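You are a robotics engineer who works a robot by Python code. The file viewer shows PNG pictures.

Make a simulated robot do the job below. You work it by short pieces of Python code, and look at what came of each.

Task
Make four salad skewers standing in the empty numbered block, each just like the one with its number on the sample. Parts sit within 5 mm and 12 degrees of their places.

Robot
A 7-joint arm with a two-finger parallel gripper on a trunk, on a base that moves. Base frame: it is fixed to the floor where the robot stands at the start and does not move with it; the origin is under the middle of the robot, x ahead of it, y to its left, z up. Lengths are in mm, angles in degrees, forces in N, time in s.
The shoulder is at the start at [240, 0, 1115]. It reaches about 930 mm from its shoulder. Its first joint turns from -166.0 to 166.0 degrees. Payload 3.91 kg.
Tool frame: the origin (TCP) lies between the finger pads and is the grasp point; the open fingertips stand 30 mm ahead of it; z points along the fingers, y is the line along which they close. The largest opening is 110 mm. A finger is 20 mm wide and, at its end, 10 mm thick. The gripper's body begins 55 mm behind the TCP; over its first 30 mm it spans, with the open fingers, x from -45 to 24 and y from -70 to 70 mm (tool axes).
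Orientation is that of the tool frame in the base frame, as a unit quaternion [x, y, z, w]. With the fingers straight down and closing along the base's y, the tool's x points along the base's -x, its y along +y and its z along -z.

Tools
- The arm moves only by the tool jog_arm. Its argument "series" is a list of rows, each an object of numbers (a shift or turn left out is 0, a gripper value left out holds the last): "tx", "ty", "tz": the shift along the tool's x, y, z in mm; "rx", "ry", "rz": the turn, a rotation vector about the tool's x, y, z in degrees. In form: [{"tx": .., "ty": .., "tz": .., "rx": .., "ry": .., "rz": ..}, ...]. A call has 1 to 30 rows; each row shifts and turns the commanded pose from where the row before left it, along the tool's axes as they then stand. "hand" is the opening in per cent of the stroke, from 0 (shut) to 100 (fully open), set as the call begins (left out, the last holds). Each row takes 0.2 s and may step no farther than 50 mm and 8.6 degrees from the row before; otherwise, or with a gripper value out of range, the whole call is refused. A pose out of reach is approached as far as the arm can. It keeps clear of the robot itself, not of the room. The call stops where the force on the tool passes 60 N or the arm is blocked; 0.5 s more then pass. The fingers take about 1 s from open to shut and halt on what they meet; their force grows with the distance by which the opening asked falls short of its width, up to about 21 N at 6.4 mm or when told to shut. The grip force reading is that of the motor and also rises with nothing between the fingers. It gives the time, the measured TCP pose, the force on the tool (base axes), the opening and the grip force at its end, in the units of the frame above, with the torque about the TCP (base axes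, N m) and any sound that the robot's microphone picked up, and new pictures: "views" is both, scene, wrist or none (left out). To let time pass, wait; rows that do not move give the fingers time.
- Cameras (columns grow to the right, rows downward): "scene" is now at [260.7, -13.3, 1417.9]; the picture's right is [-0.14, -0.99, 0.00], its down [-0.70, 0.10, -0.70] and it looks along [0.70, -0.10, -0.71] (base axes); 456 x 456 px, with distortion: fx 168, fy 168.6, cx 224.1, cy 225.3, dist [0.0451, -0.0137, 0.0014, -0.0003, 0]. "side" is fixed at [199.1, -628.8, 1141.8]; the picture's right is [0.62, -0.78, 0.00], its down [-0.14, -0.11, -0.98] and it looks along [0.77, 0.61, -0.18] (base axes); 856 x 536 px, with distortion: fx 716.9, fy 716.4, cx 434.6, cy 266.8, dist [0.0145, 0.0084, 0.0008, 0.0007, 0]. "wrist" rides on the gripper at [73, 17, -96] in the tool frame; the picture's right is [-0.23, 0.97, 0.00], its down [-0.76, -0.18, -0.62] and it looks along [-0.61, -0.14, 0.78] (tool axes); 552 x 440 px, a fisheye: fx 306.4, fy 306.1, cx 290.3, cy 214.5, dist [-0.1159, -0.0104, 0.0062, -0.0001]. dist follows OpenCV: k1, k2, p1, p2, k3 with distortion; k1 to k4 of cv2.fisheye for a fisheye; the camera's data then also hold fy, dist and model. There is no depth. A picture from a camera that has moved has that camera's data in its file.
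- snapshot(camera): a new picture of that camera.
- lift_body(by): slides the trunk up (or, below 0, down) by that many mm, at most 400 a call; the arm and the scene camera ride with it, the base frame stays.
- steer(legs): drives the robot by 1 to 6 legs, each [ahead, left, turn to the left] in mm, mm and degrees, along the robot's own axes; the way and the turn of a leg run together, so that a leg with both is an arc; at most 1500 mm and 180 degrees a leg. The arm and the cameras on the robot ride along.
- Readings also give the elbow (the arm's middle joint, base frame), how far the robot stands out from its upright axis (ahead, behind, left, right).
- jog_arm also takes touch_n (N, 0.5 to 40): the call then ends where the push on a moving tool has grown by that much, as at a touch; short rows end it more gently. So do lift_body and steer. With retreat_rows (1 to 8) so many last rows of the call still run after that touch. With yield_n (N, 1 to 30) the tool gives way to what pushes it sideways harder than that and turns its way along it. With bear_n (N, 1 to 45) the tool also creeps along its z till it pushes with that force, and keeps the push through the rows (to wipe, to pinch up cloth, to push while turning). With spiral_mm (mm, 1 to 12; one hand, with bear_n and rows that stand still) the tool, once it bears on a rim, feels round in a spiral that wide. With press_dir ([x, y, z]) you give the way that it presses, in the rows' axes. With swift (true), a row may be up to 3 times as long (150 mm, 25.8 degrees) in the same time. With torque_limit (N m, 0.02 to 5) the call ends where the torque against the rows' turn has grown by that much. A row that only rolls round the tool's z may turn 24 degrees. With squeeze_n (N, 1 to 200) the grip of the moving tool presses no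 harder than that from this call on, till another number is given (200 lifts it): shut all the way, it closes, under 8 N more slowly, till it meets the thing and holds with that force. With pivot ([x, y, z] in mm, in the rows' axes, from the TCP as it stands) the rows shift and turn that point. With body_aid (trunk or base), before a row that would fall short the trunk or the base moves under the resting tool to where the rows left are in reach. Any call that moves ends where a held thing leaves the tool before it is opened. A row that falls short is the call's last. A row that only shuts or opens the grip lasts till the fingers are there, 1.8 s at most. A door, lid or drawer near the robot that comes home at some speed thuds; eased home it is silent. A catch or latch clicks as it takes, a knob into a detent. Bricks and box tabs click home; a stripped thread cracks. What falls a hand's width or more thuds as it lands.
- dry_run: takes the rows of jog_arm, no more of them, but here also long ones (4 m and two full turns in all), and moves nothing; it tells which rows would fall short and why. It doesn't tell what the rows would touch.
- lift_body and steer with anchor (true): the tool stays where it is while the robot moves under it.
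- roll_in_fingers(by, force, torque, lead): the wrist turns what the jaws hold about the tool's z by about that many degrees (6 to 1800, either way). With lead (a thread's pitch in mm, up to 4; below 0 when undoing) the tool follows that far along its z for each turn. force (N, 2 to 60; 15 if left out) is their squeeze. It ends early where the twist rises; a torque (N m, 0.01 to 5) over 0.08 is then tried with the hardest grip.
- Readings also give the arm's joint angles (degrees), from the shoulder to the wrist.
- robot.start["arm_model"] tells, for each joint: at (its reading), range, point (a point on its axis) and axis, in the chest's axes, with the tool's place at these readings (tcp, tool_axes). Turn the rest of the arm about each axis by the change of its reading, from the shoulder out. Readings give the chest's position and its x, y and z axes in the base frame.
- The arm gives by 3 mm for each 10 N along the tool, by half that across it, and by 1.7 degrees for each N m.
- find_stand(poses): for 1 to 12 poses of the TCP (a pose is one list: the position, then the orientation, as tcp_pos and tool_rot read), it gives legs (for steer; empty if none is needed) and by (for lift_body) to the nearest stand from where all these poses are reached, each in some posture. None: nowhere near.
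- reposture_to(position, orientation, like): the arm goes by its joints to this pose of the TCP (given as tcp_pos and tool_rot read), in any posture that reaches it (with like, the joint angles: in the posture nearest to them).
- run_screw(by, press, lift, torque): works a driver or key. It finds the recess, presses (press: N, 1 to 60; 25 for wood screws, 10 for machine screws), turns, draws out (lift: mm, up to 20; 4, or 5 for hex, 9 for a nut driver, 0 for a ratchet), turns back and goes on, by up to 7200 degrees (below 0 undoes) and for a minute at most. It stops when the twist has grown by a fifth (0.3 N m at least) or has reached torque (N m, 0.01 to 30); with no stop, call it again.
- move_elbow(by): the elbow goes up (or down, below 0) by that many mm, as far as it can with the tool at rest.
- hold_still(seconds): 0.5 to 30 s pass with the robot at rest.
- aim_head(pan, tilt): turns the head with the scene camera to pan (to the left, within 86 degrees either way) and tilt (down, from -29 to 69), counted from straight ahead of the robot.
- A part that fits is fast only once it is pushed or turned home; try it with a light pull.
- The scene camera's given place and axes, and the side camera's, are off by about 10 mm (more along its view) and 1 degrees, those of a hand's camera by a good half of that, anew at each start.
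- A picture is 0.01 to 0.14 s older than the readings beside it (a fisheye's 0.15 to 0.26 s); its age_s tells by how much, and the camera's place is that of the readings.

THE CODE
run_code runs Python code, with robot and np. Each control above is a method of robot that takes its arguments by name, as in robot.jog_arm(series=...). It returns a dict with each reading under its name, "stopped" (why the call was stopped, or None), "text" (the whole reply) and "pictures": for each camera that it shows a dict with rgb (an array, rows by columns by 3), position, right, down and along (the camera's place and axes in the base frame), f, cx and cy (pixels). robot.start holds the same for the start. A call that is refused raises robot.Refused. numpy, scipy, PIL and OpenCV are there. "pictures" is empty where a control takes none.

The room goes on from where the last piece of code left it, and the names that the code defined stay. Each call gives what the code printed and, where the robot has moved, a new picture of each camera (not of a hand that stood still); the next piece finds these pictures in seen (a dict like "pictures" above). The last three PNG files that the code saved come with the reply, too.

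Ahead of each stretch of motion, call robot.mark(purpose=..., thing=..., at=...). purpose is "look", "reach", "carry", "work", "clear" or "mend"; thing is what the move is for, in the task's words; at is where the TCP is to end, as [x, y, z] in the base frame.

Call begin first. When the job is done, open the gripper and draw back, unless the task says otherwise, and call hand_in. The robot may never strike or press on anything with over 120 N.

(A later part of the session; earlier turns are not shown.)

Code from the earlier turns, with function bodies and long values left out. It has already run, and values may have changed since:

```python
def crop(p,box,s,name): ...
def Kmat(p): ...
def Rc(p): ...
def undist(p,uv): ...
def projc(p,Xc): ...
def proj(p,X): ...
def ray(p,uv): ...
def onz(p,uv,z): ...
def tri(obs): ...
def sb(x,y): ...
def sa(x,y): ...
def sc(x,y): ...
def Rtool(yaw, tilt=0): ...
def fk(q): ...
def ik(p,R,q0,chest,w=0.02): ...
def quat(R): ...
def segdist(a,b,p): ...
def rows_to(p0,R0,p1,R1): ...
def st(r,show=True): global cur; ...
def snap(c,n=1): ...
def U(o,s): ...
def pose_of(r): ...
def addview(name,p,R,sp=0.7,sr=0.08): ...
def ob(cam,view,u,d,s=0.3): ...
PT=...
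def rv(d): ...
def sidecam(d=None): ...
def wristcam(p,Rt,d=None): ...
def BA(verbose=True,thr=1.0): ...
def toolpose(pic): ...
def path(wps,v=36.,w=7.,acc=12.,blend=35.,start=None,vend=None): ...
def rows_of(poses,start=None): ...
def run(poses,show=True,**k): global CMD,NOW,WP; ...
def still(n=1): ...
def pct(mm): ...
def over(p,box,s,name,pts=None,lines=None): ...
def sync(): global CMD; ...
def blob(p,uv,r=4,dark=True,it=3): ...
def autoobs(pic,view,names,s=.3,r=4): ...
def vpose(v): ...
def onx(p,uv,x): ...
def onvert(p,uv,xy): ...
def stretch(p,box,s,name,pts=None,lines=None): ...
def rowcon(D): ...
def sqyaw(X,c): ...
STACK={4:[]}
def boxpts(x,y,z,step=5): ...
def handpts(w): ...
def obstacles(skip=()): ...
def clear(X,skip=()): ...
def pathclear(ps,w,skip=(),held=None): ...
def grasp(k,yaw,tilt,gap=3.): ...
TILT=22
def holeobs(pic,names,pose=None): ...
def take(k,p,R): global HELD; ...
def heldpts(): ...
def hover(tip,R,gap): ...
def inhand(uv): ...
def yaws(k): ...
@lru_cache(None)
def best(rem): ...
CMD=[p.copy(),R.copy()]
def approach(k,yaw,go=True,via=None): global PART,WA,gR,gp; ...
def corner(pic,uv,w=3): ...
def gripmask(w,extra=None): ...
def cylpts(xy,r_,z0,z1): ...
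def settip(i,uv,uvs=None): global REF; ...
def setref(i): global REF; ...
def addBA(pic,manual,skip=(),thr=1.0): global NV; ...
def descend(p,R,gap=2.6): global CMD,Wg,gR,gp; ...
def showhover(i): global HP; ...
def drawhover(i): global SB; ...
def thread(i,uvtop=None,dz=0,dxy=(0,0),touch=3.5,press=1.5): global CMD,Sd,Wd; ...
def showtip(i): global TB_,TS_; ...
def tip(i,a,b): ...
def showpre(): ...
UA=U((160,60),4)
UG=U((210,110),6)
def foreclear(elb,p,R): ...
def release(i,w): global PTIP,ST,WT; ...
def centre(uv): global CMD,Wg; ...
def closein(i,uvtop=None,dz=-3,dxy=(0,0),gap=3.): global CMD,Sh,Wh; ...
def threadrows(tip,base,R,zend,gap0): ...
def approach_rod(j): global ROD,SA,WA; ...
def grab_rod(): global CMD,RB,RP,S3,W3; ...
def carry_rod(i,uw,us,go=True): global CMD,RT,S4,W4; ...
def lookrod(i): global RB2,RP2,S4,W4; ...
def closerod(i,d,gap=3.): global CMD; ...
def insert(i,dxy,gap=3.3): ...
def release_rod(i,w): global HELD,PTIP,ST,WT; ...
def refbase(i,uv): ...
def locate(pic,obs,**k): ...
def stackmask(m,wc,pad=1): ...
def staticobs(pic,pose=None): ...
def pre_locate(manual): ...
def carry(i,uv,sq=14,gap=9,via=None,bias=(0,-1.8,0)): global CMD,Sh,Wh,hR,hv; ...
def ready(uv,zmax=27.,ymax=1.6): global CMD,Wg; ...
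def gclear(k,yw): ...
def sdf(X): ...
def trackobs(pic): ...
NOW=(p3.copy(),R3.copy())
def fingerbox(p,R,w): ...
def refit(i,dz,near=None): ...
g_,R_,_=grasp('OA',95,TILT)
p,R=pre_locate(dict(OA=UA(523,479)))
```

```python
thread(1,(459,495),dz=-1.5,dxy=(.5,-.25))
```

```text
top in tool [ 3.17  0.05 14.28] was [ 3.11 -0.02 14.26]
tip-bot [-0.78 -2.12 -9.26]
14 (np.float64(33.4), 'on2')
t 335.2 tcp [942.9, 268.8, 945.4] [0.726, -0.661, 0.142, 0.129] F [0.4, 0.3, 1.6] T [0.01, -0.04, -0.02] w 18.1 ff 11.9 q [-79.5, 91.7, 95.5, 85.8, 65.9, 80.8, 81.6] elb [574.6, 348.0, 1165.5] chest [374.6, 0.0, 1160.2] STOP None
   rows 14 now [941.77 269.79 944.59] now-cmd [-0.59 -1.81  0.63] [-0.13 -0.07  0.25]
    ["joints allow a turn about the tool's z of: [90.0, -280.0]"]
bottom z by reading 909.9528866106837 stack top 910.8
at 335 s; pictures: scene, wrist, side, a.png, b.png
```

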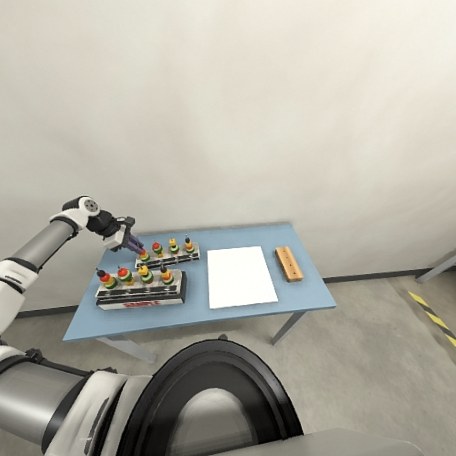

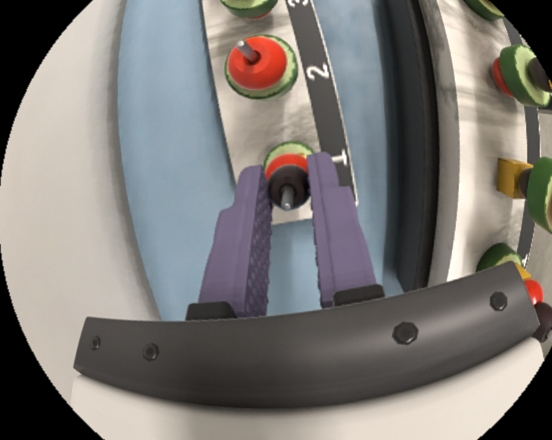

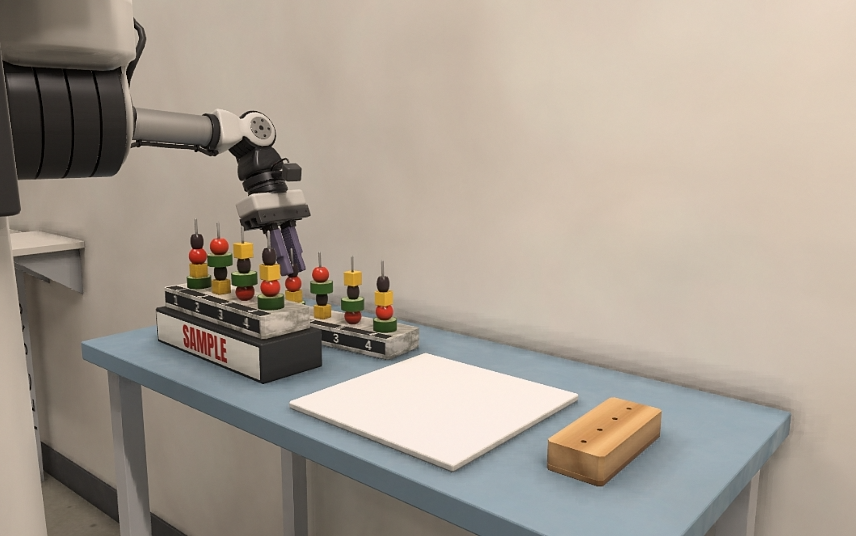

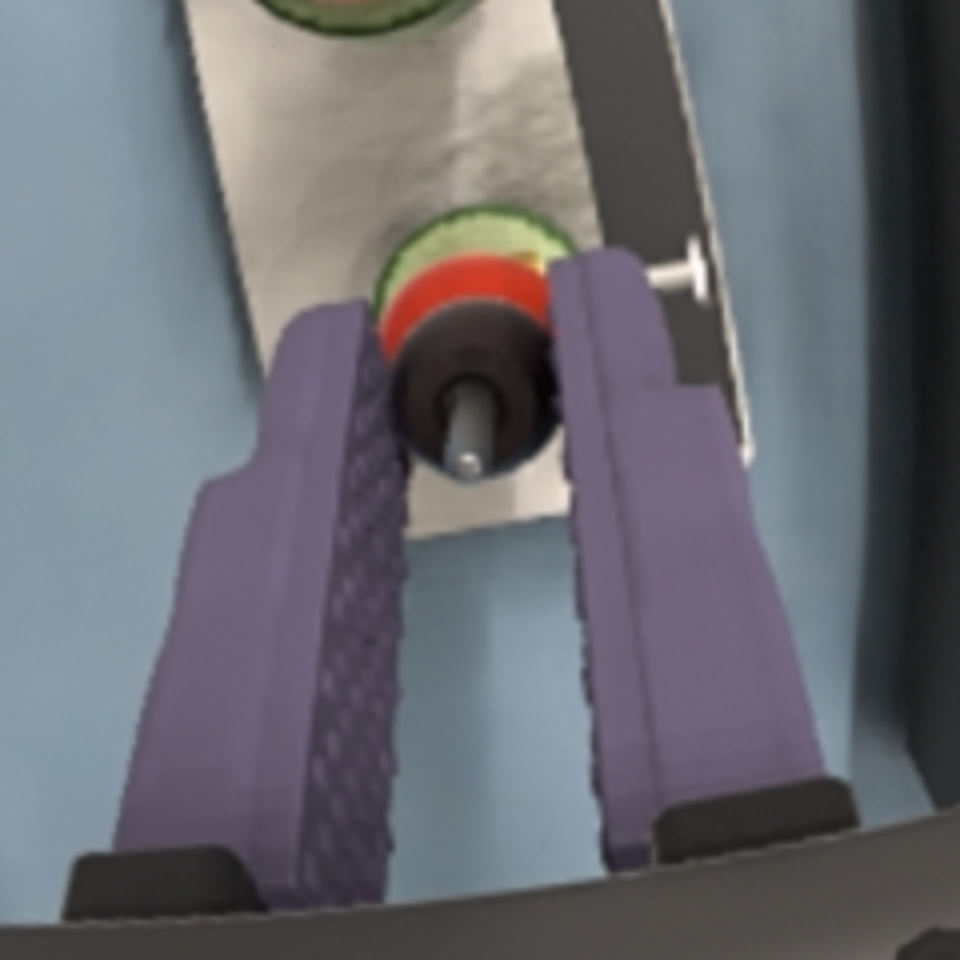

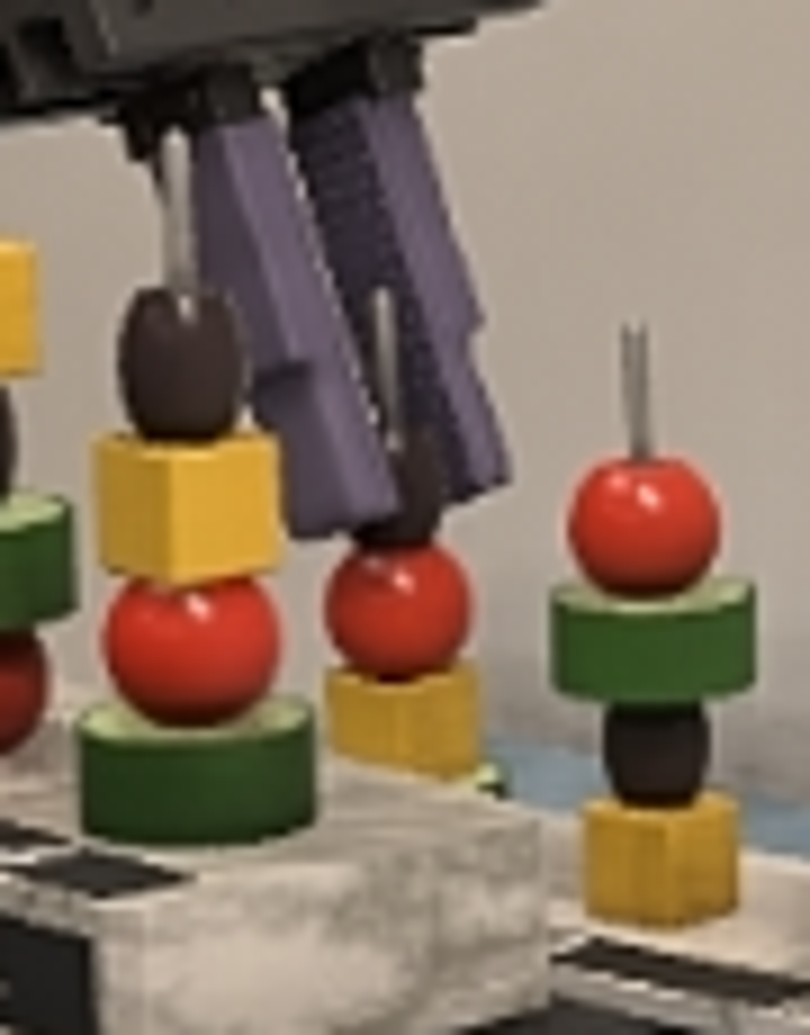

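```python
p0,R0=CMD; STACK[1].append(HELD['k']); HELD=None
top=np.r_[p0[:2],1015.]; end=np.array([915.,255.,1110.])
ps=still(1)+path([(top,R0),(end,R0)],v=34,acc=11,blend=20)
print([(int(a),b) for a,b in pathclear(ps,36)],robot.dry_run(series=rows_of(ps))['text'])
robot.mark(purpose='clear',thing='olive',at=list(end))
run(ps,hand=pct(36))
WF=snap('wrist',3); SF=snap('side',4); CF=snap('scene',3)
crop(SF,(150,205,430,375),4,'a.png'); crop(WF,(180,0,552,300),3,'b.png'); crop(CF,(85,225,215,320),8,'c.png')
```

```text
[(3, 'on1'), (6, 'on1'), (8, 'on1'), (11, 'rod1'), (22, 'rod1'), (51, 'rod1'), (85, 'rod1'), (97, 'samrod2'), (99, 'samrod2')] every row is in reach
t 337.9 tcp [913.7, 250.3, 1111.4] [0.726, -0.661, 0.142, 0.128] F [-0.4, -0.4, 0.3] T [-0.02, 0.0, -0.01] w 36.2 ff 0.0 q [-83.4, 104.0, 83.3, 89.7, 54.4, 91.2, 75.5] elb [550.6, 342.7, 1251.5] chest [374.9, -0.5, 1161.9] STOP None
   rows 9 now [ 913.56  252.75 1111.69] now-cmd [-1.44 -2.25  1.69] [-0.13 -0.07  0.09]
    ["joints allow a turn about the tool's z of: [100.0, -60.0]"]
at 338 s; pictures: scene, wrist, side, a.png, b.png, c.png
```

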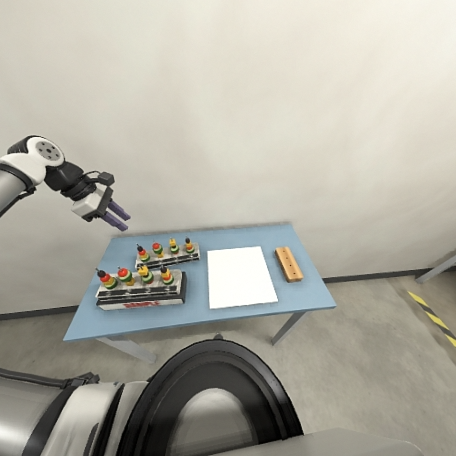

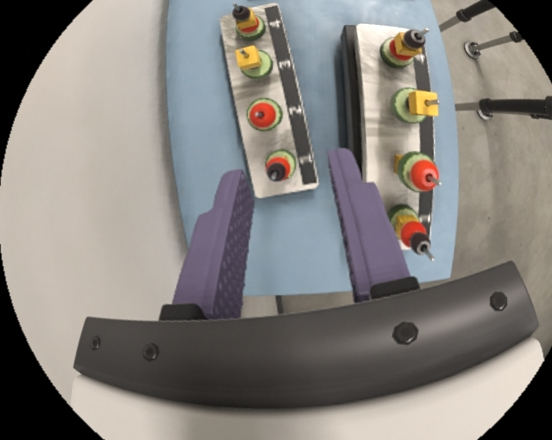

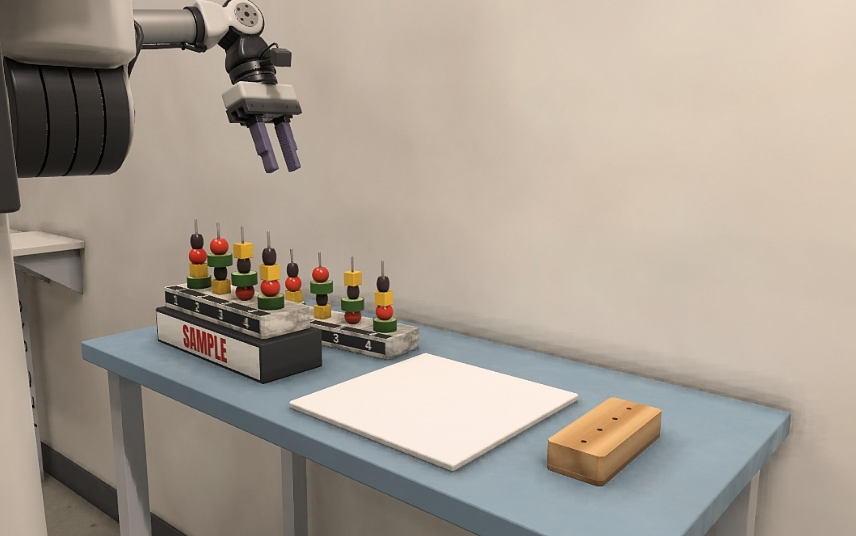

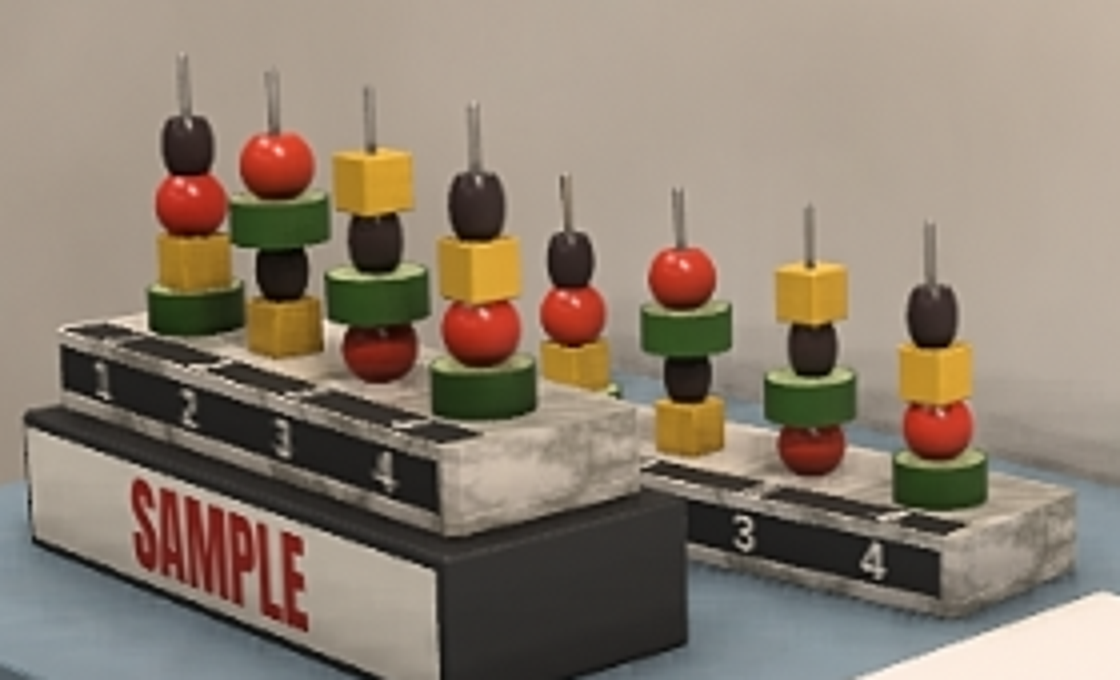

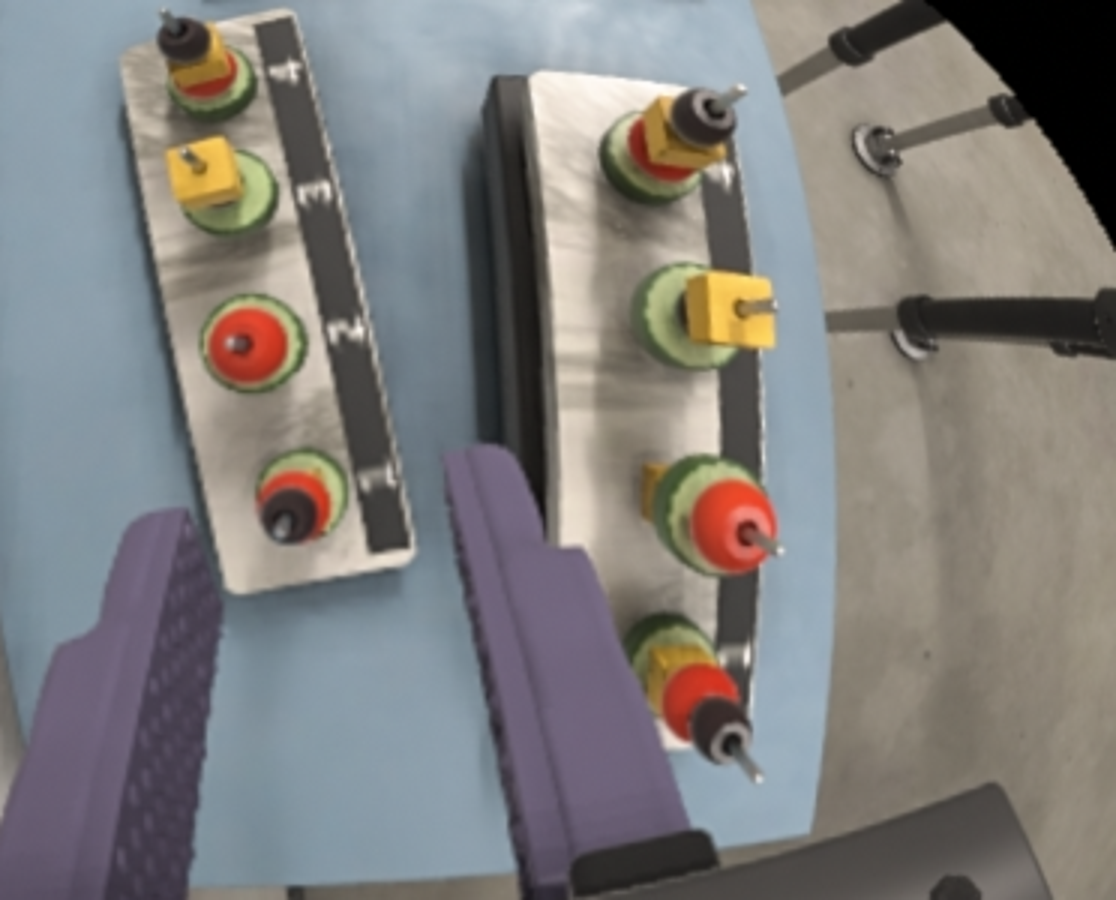

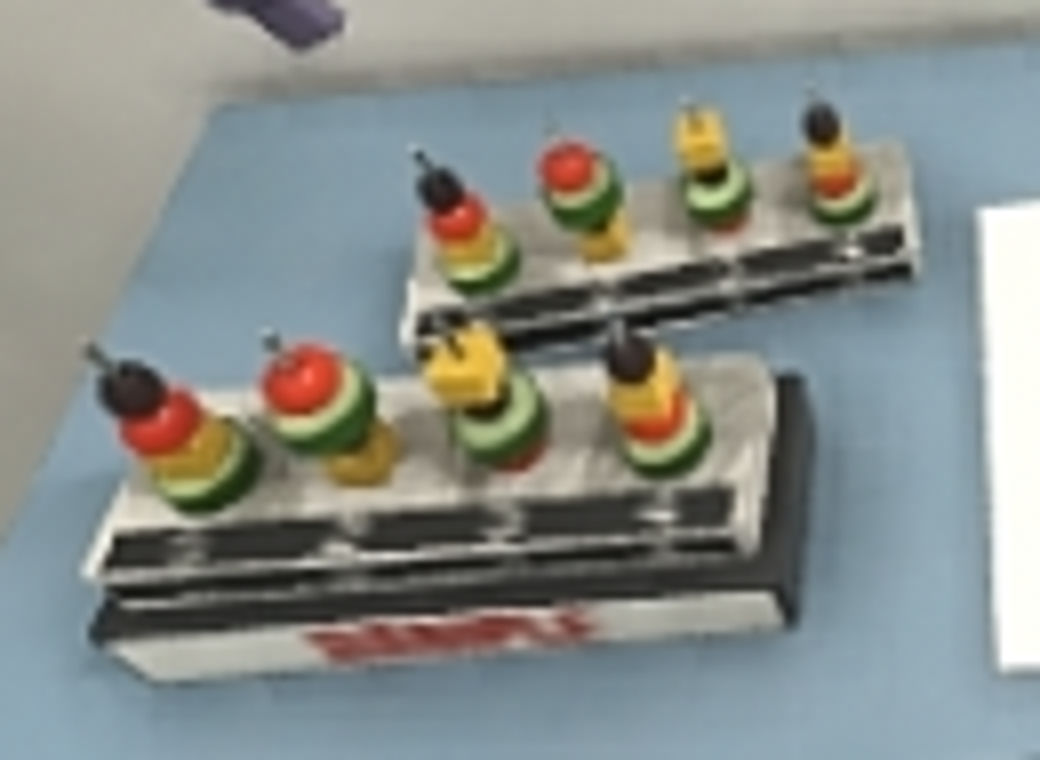

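```python
from PIL import Image
S0=robot.start['pictures']['side']['rgb']
a=S0[205:500,140:690]; b=SF['rgb'][205:500,140:690]
Image.fromarray(np.vstack([a,b])).resize((1100,1180),Image.LANCZOS).save('c.png')
sc_=sidecam()
L=[proj(sc_,PT['h%d'%i]+np.array([[0,0,0],[0,0,106.]])) for i in (1,2,3,4)]
over(SF,(275,240,410,340),9,'a.png',lines=L)
PF=locate(WF,staticobs(WF)); wc=wristcam(*PF)
L=[proj(wc,PT['h%d'%i]+np.linspace(0,106,8)[:,None]*np.array([0,0,1.])) for i in (1,2,3,4)]
over(WF,(210,0,330,205),6,'b.png',{'h%d'%i:proj(wc,PT['h%d'%i]+[0,0,106])[0] for i in (1,2,3,4)},lines=L)
```

```text
locate [ 0.18  1.45  1.12  0.18 -0.05  0.04] res px [[-0.0, -0.1], [0.0, 0.2]]
at 338 s; pictures: c.png, a.png, b.png
```

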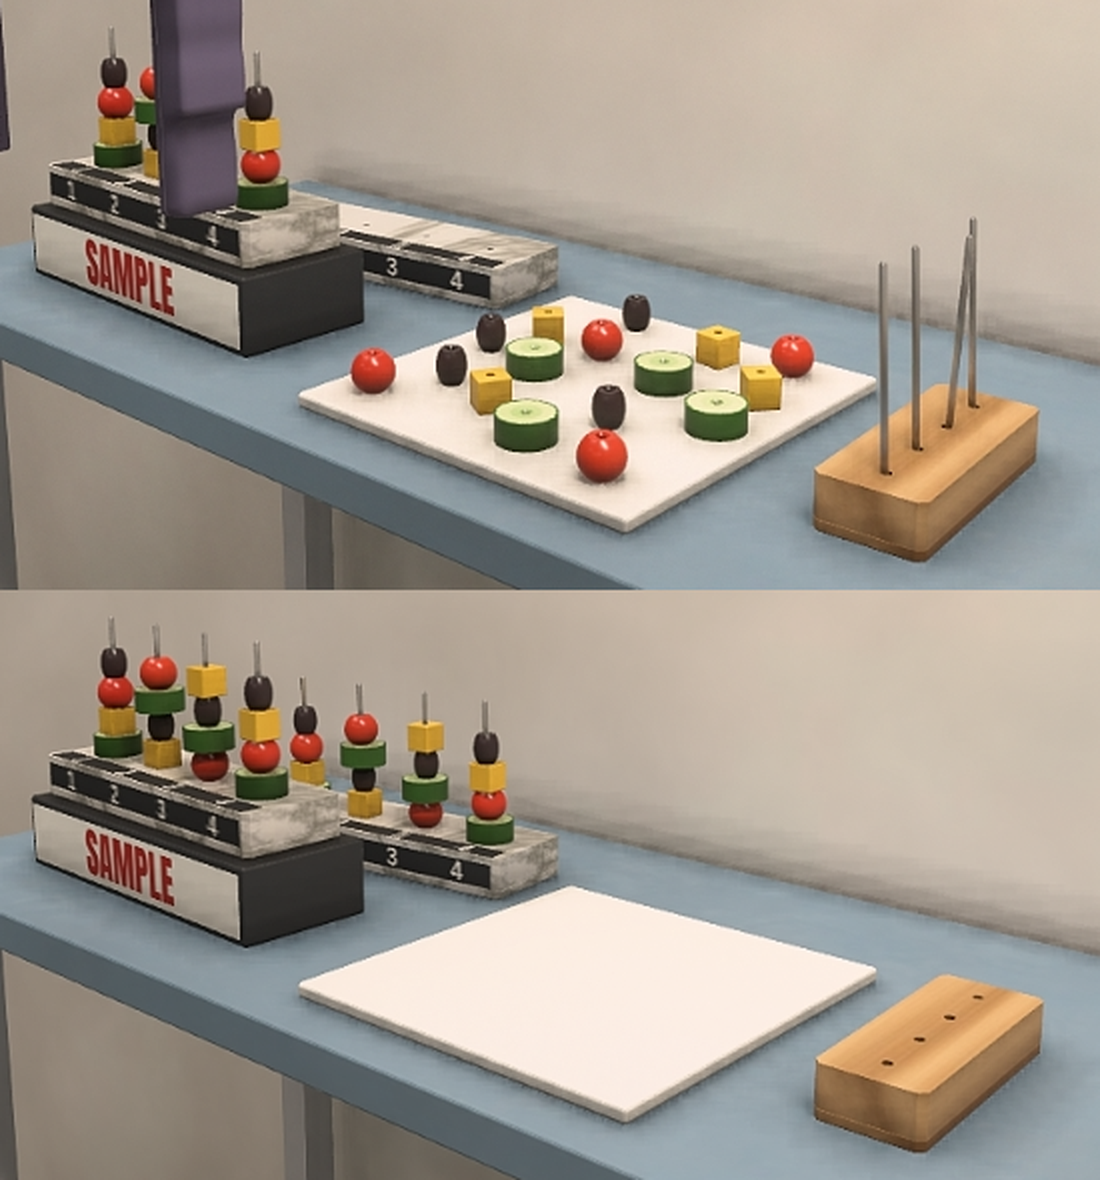

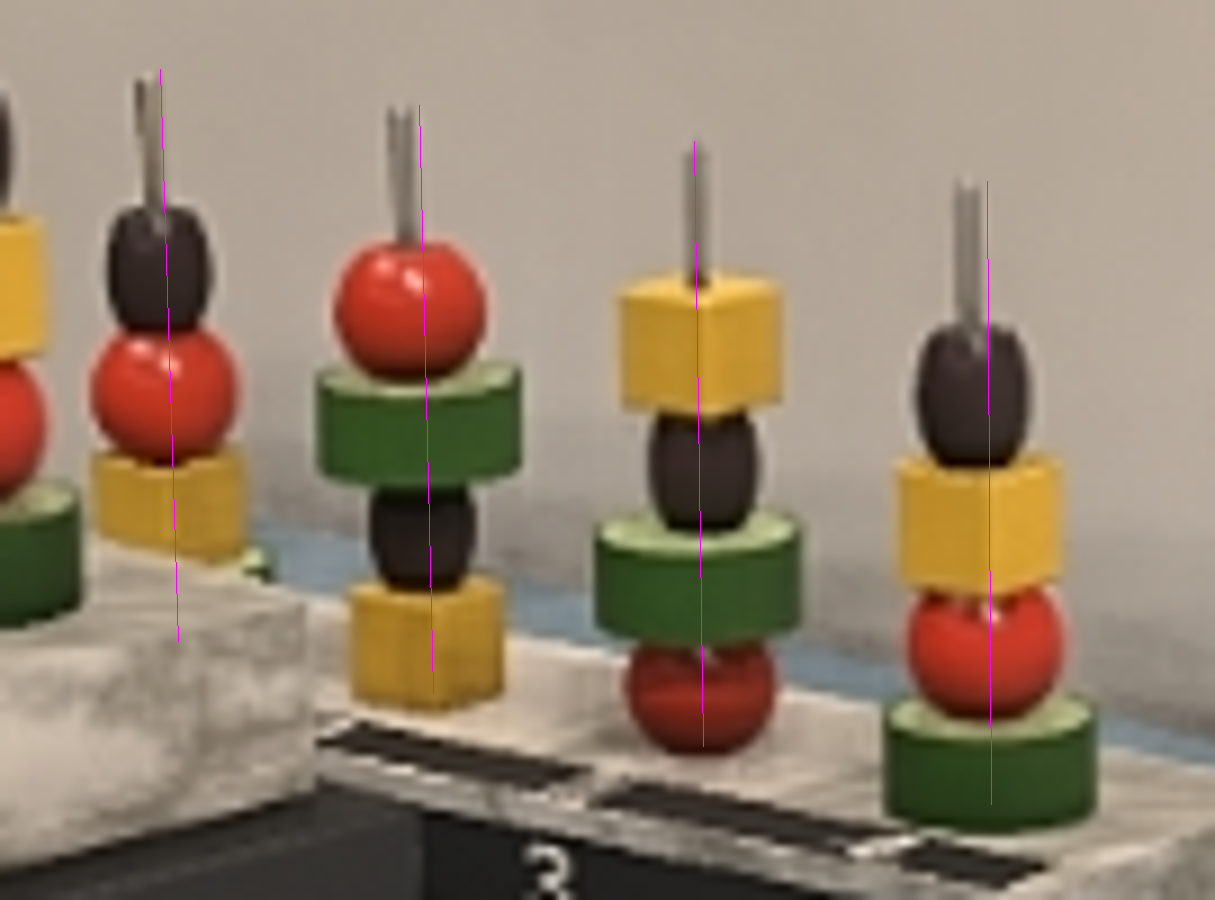

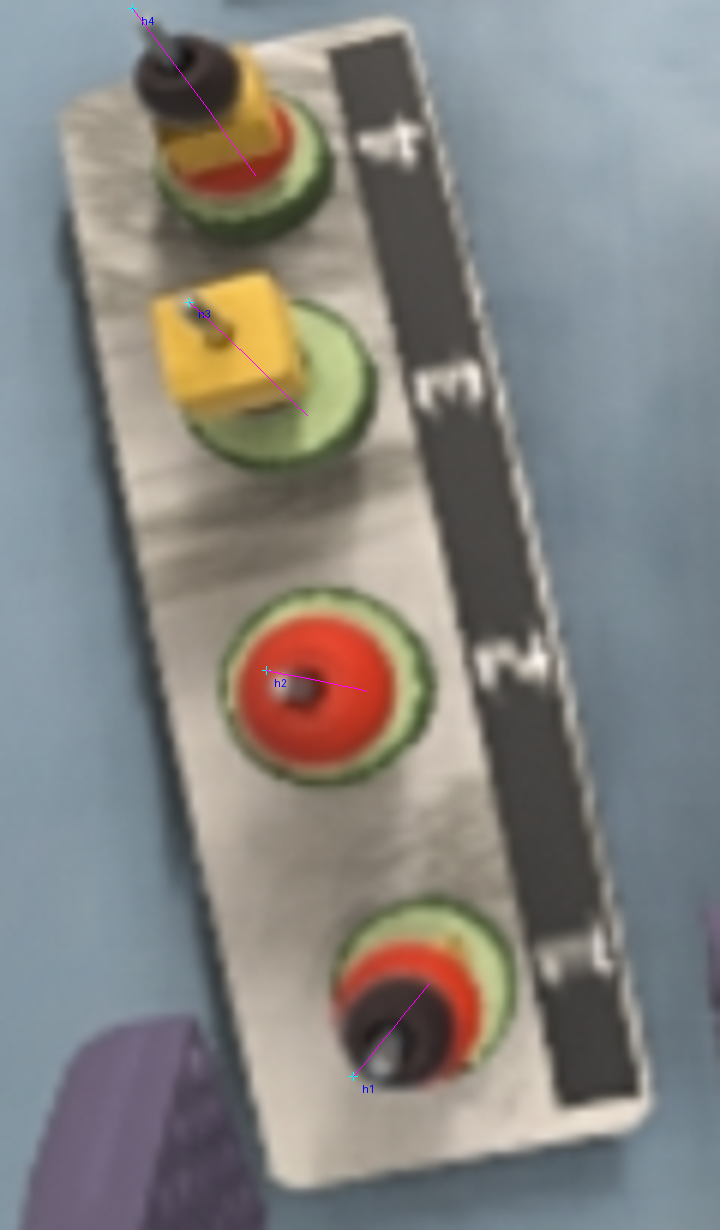

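```python
UF=U((210,0),6)
X=onz(wc,[UF(152,297),UF(268,270),UF(302,372),UF(183,404)],852+22.8+16+22.6+20); print('cube3',sqyaw(X,X.mean(0)))
for nm,box in (('a.png',(280,282,308,308)),('b.png',(308,298,336,324))):
    pass
def cubelines(c,z0,yaw):
    a=np.radians(yaw+45+90*np.arange(4)); P=np.c_[c[0]+14*np.cos(a),c[1]+14*np.sin(a)]
    return [proj(sc_,np.array([[*q,z0],[*q,z0+20]])) for q in P]
L=cubelines(PT['h1']+[-1.2,0,0],868,5)+cubelines(PT['h2']+[-.6,.6,0],852,5)
over(SF,(280,280,338,324),20,'a.png',lines=L)
def sq(c,z,yaw):
    a=np.radians(yaw+45+90*np.arange(5)); return proj(wc,np.c_[c[0]+14*np.cos(a),c[1]+14*np.sin(a),np.full(5,z)])
over(WF,(258,143,302,187),20,'b.png',lines=[sq(PT['h1']+[-1.2,-.5,0],888,5)])
over(WF,(228,0,272,44),20,'c.png',lines=[sq(PT['h4']+[-1.,1,0],852+16+22.8+20,5)])
```

```text
cube3 (np.float64(7.090254593939449), array([21.81, 19.25, 21.43, 19.95]))
at 338 s; pictures: a.png, b.png, c.png
```

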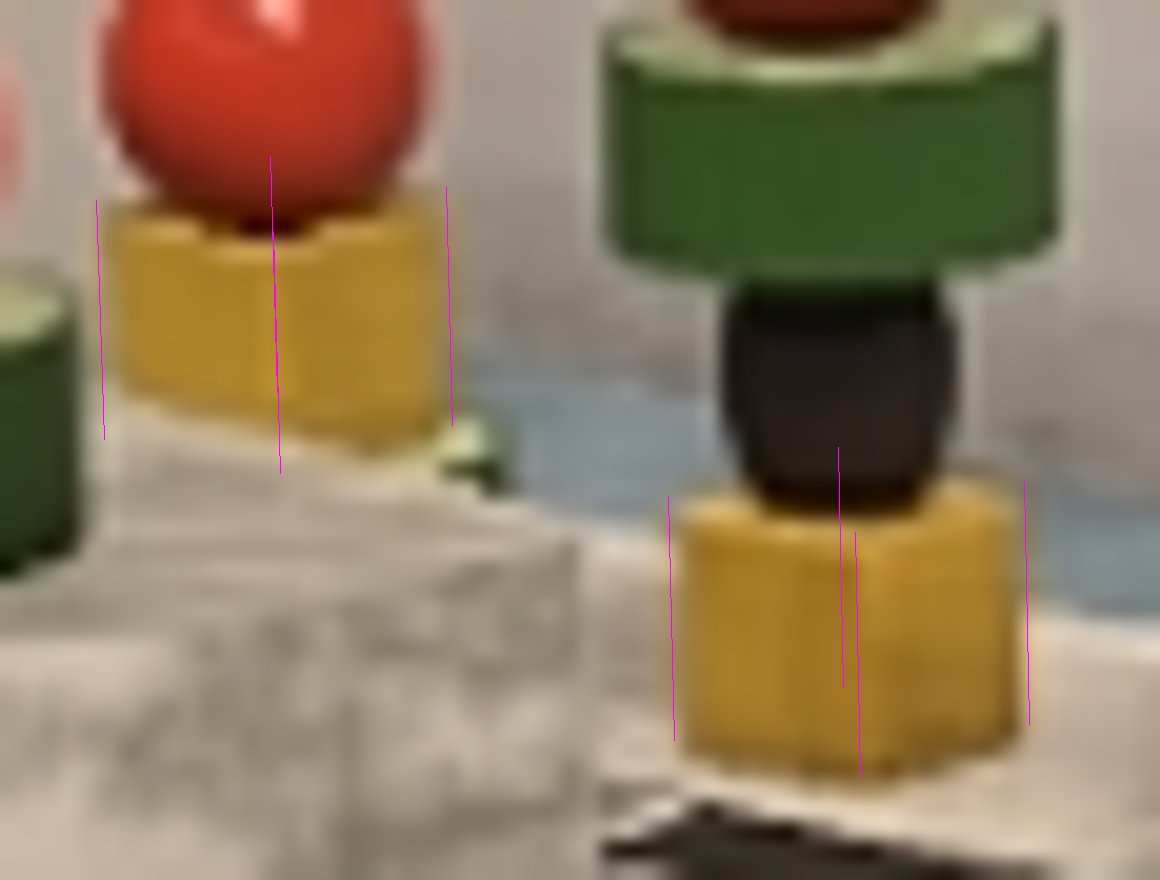

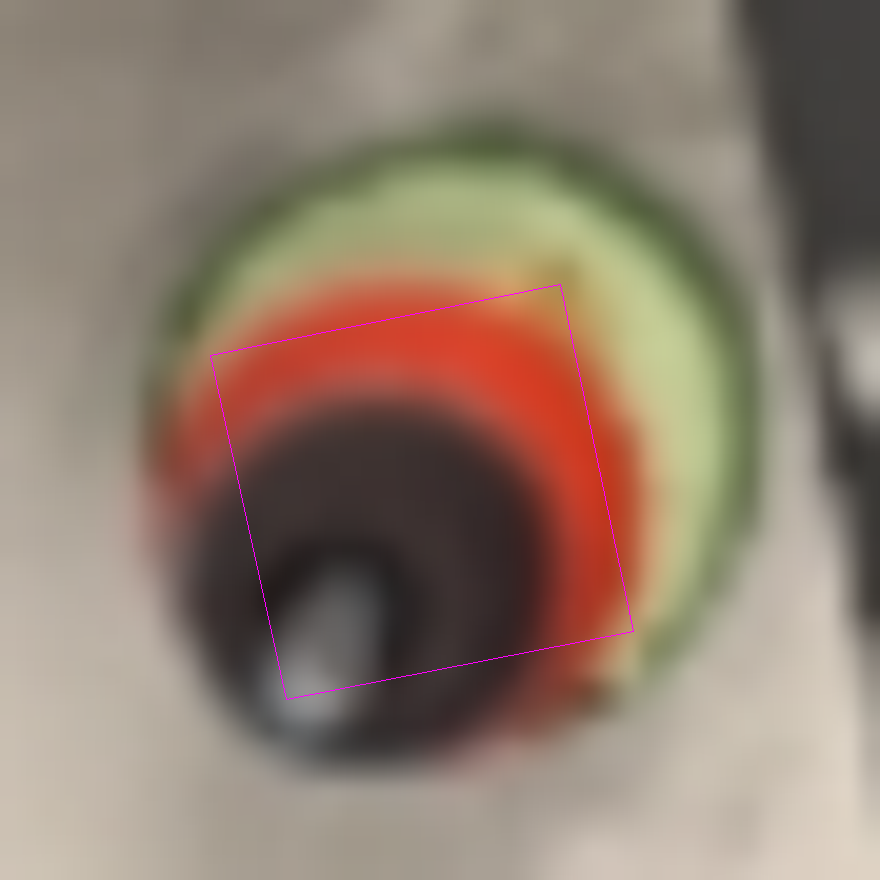

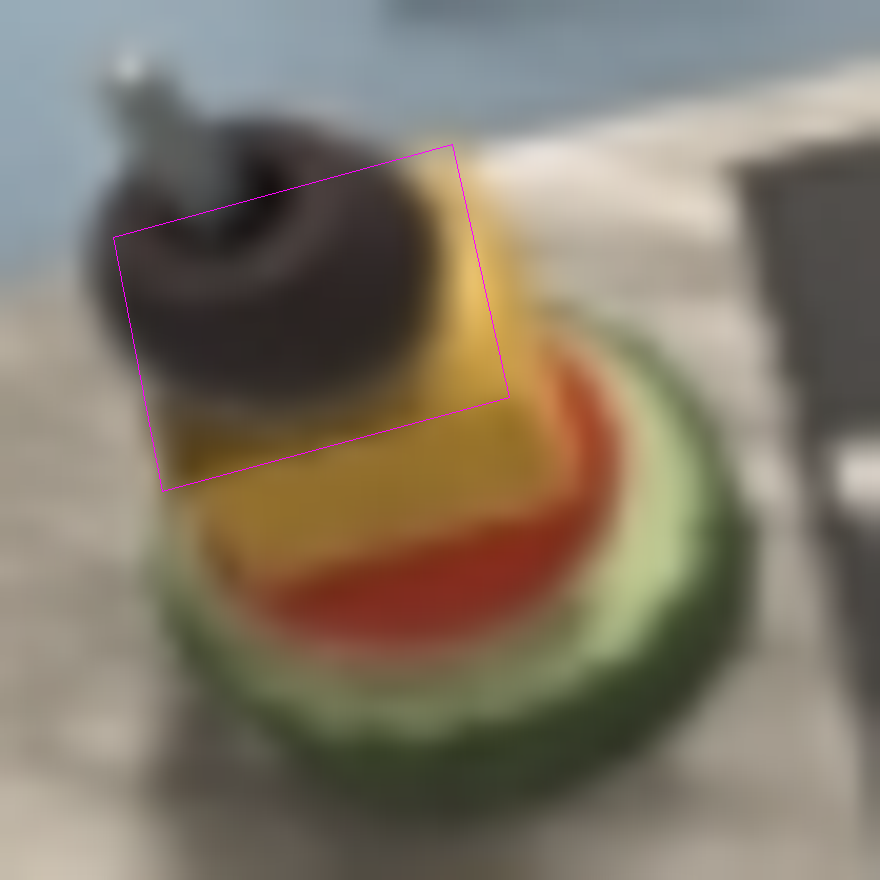

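Request:
hand_in()

```text
Handed in.
```

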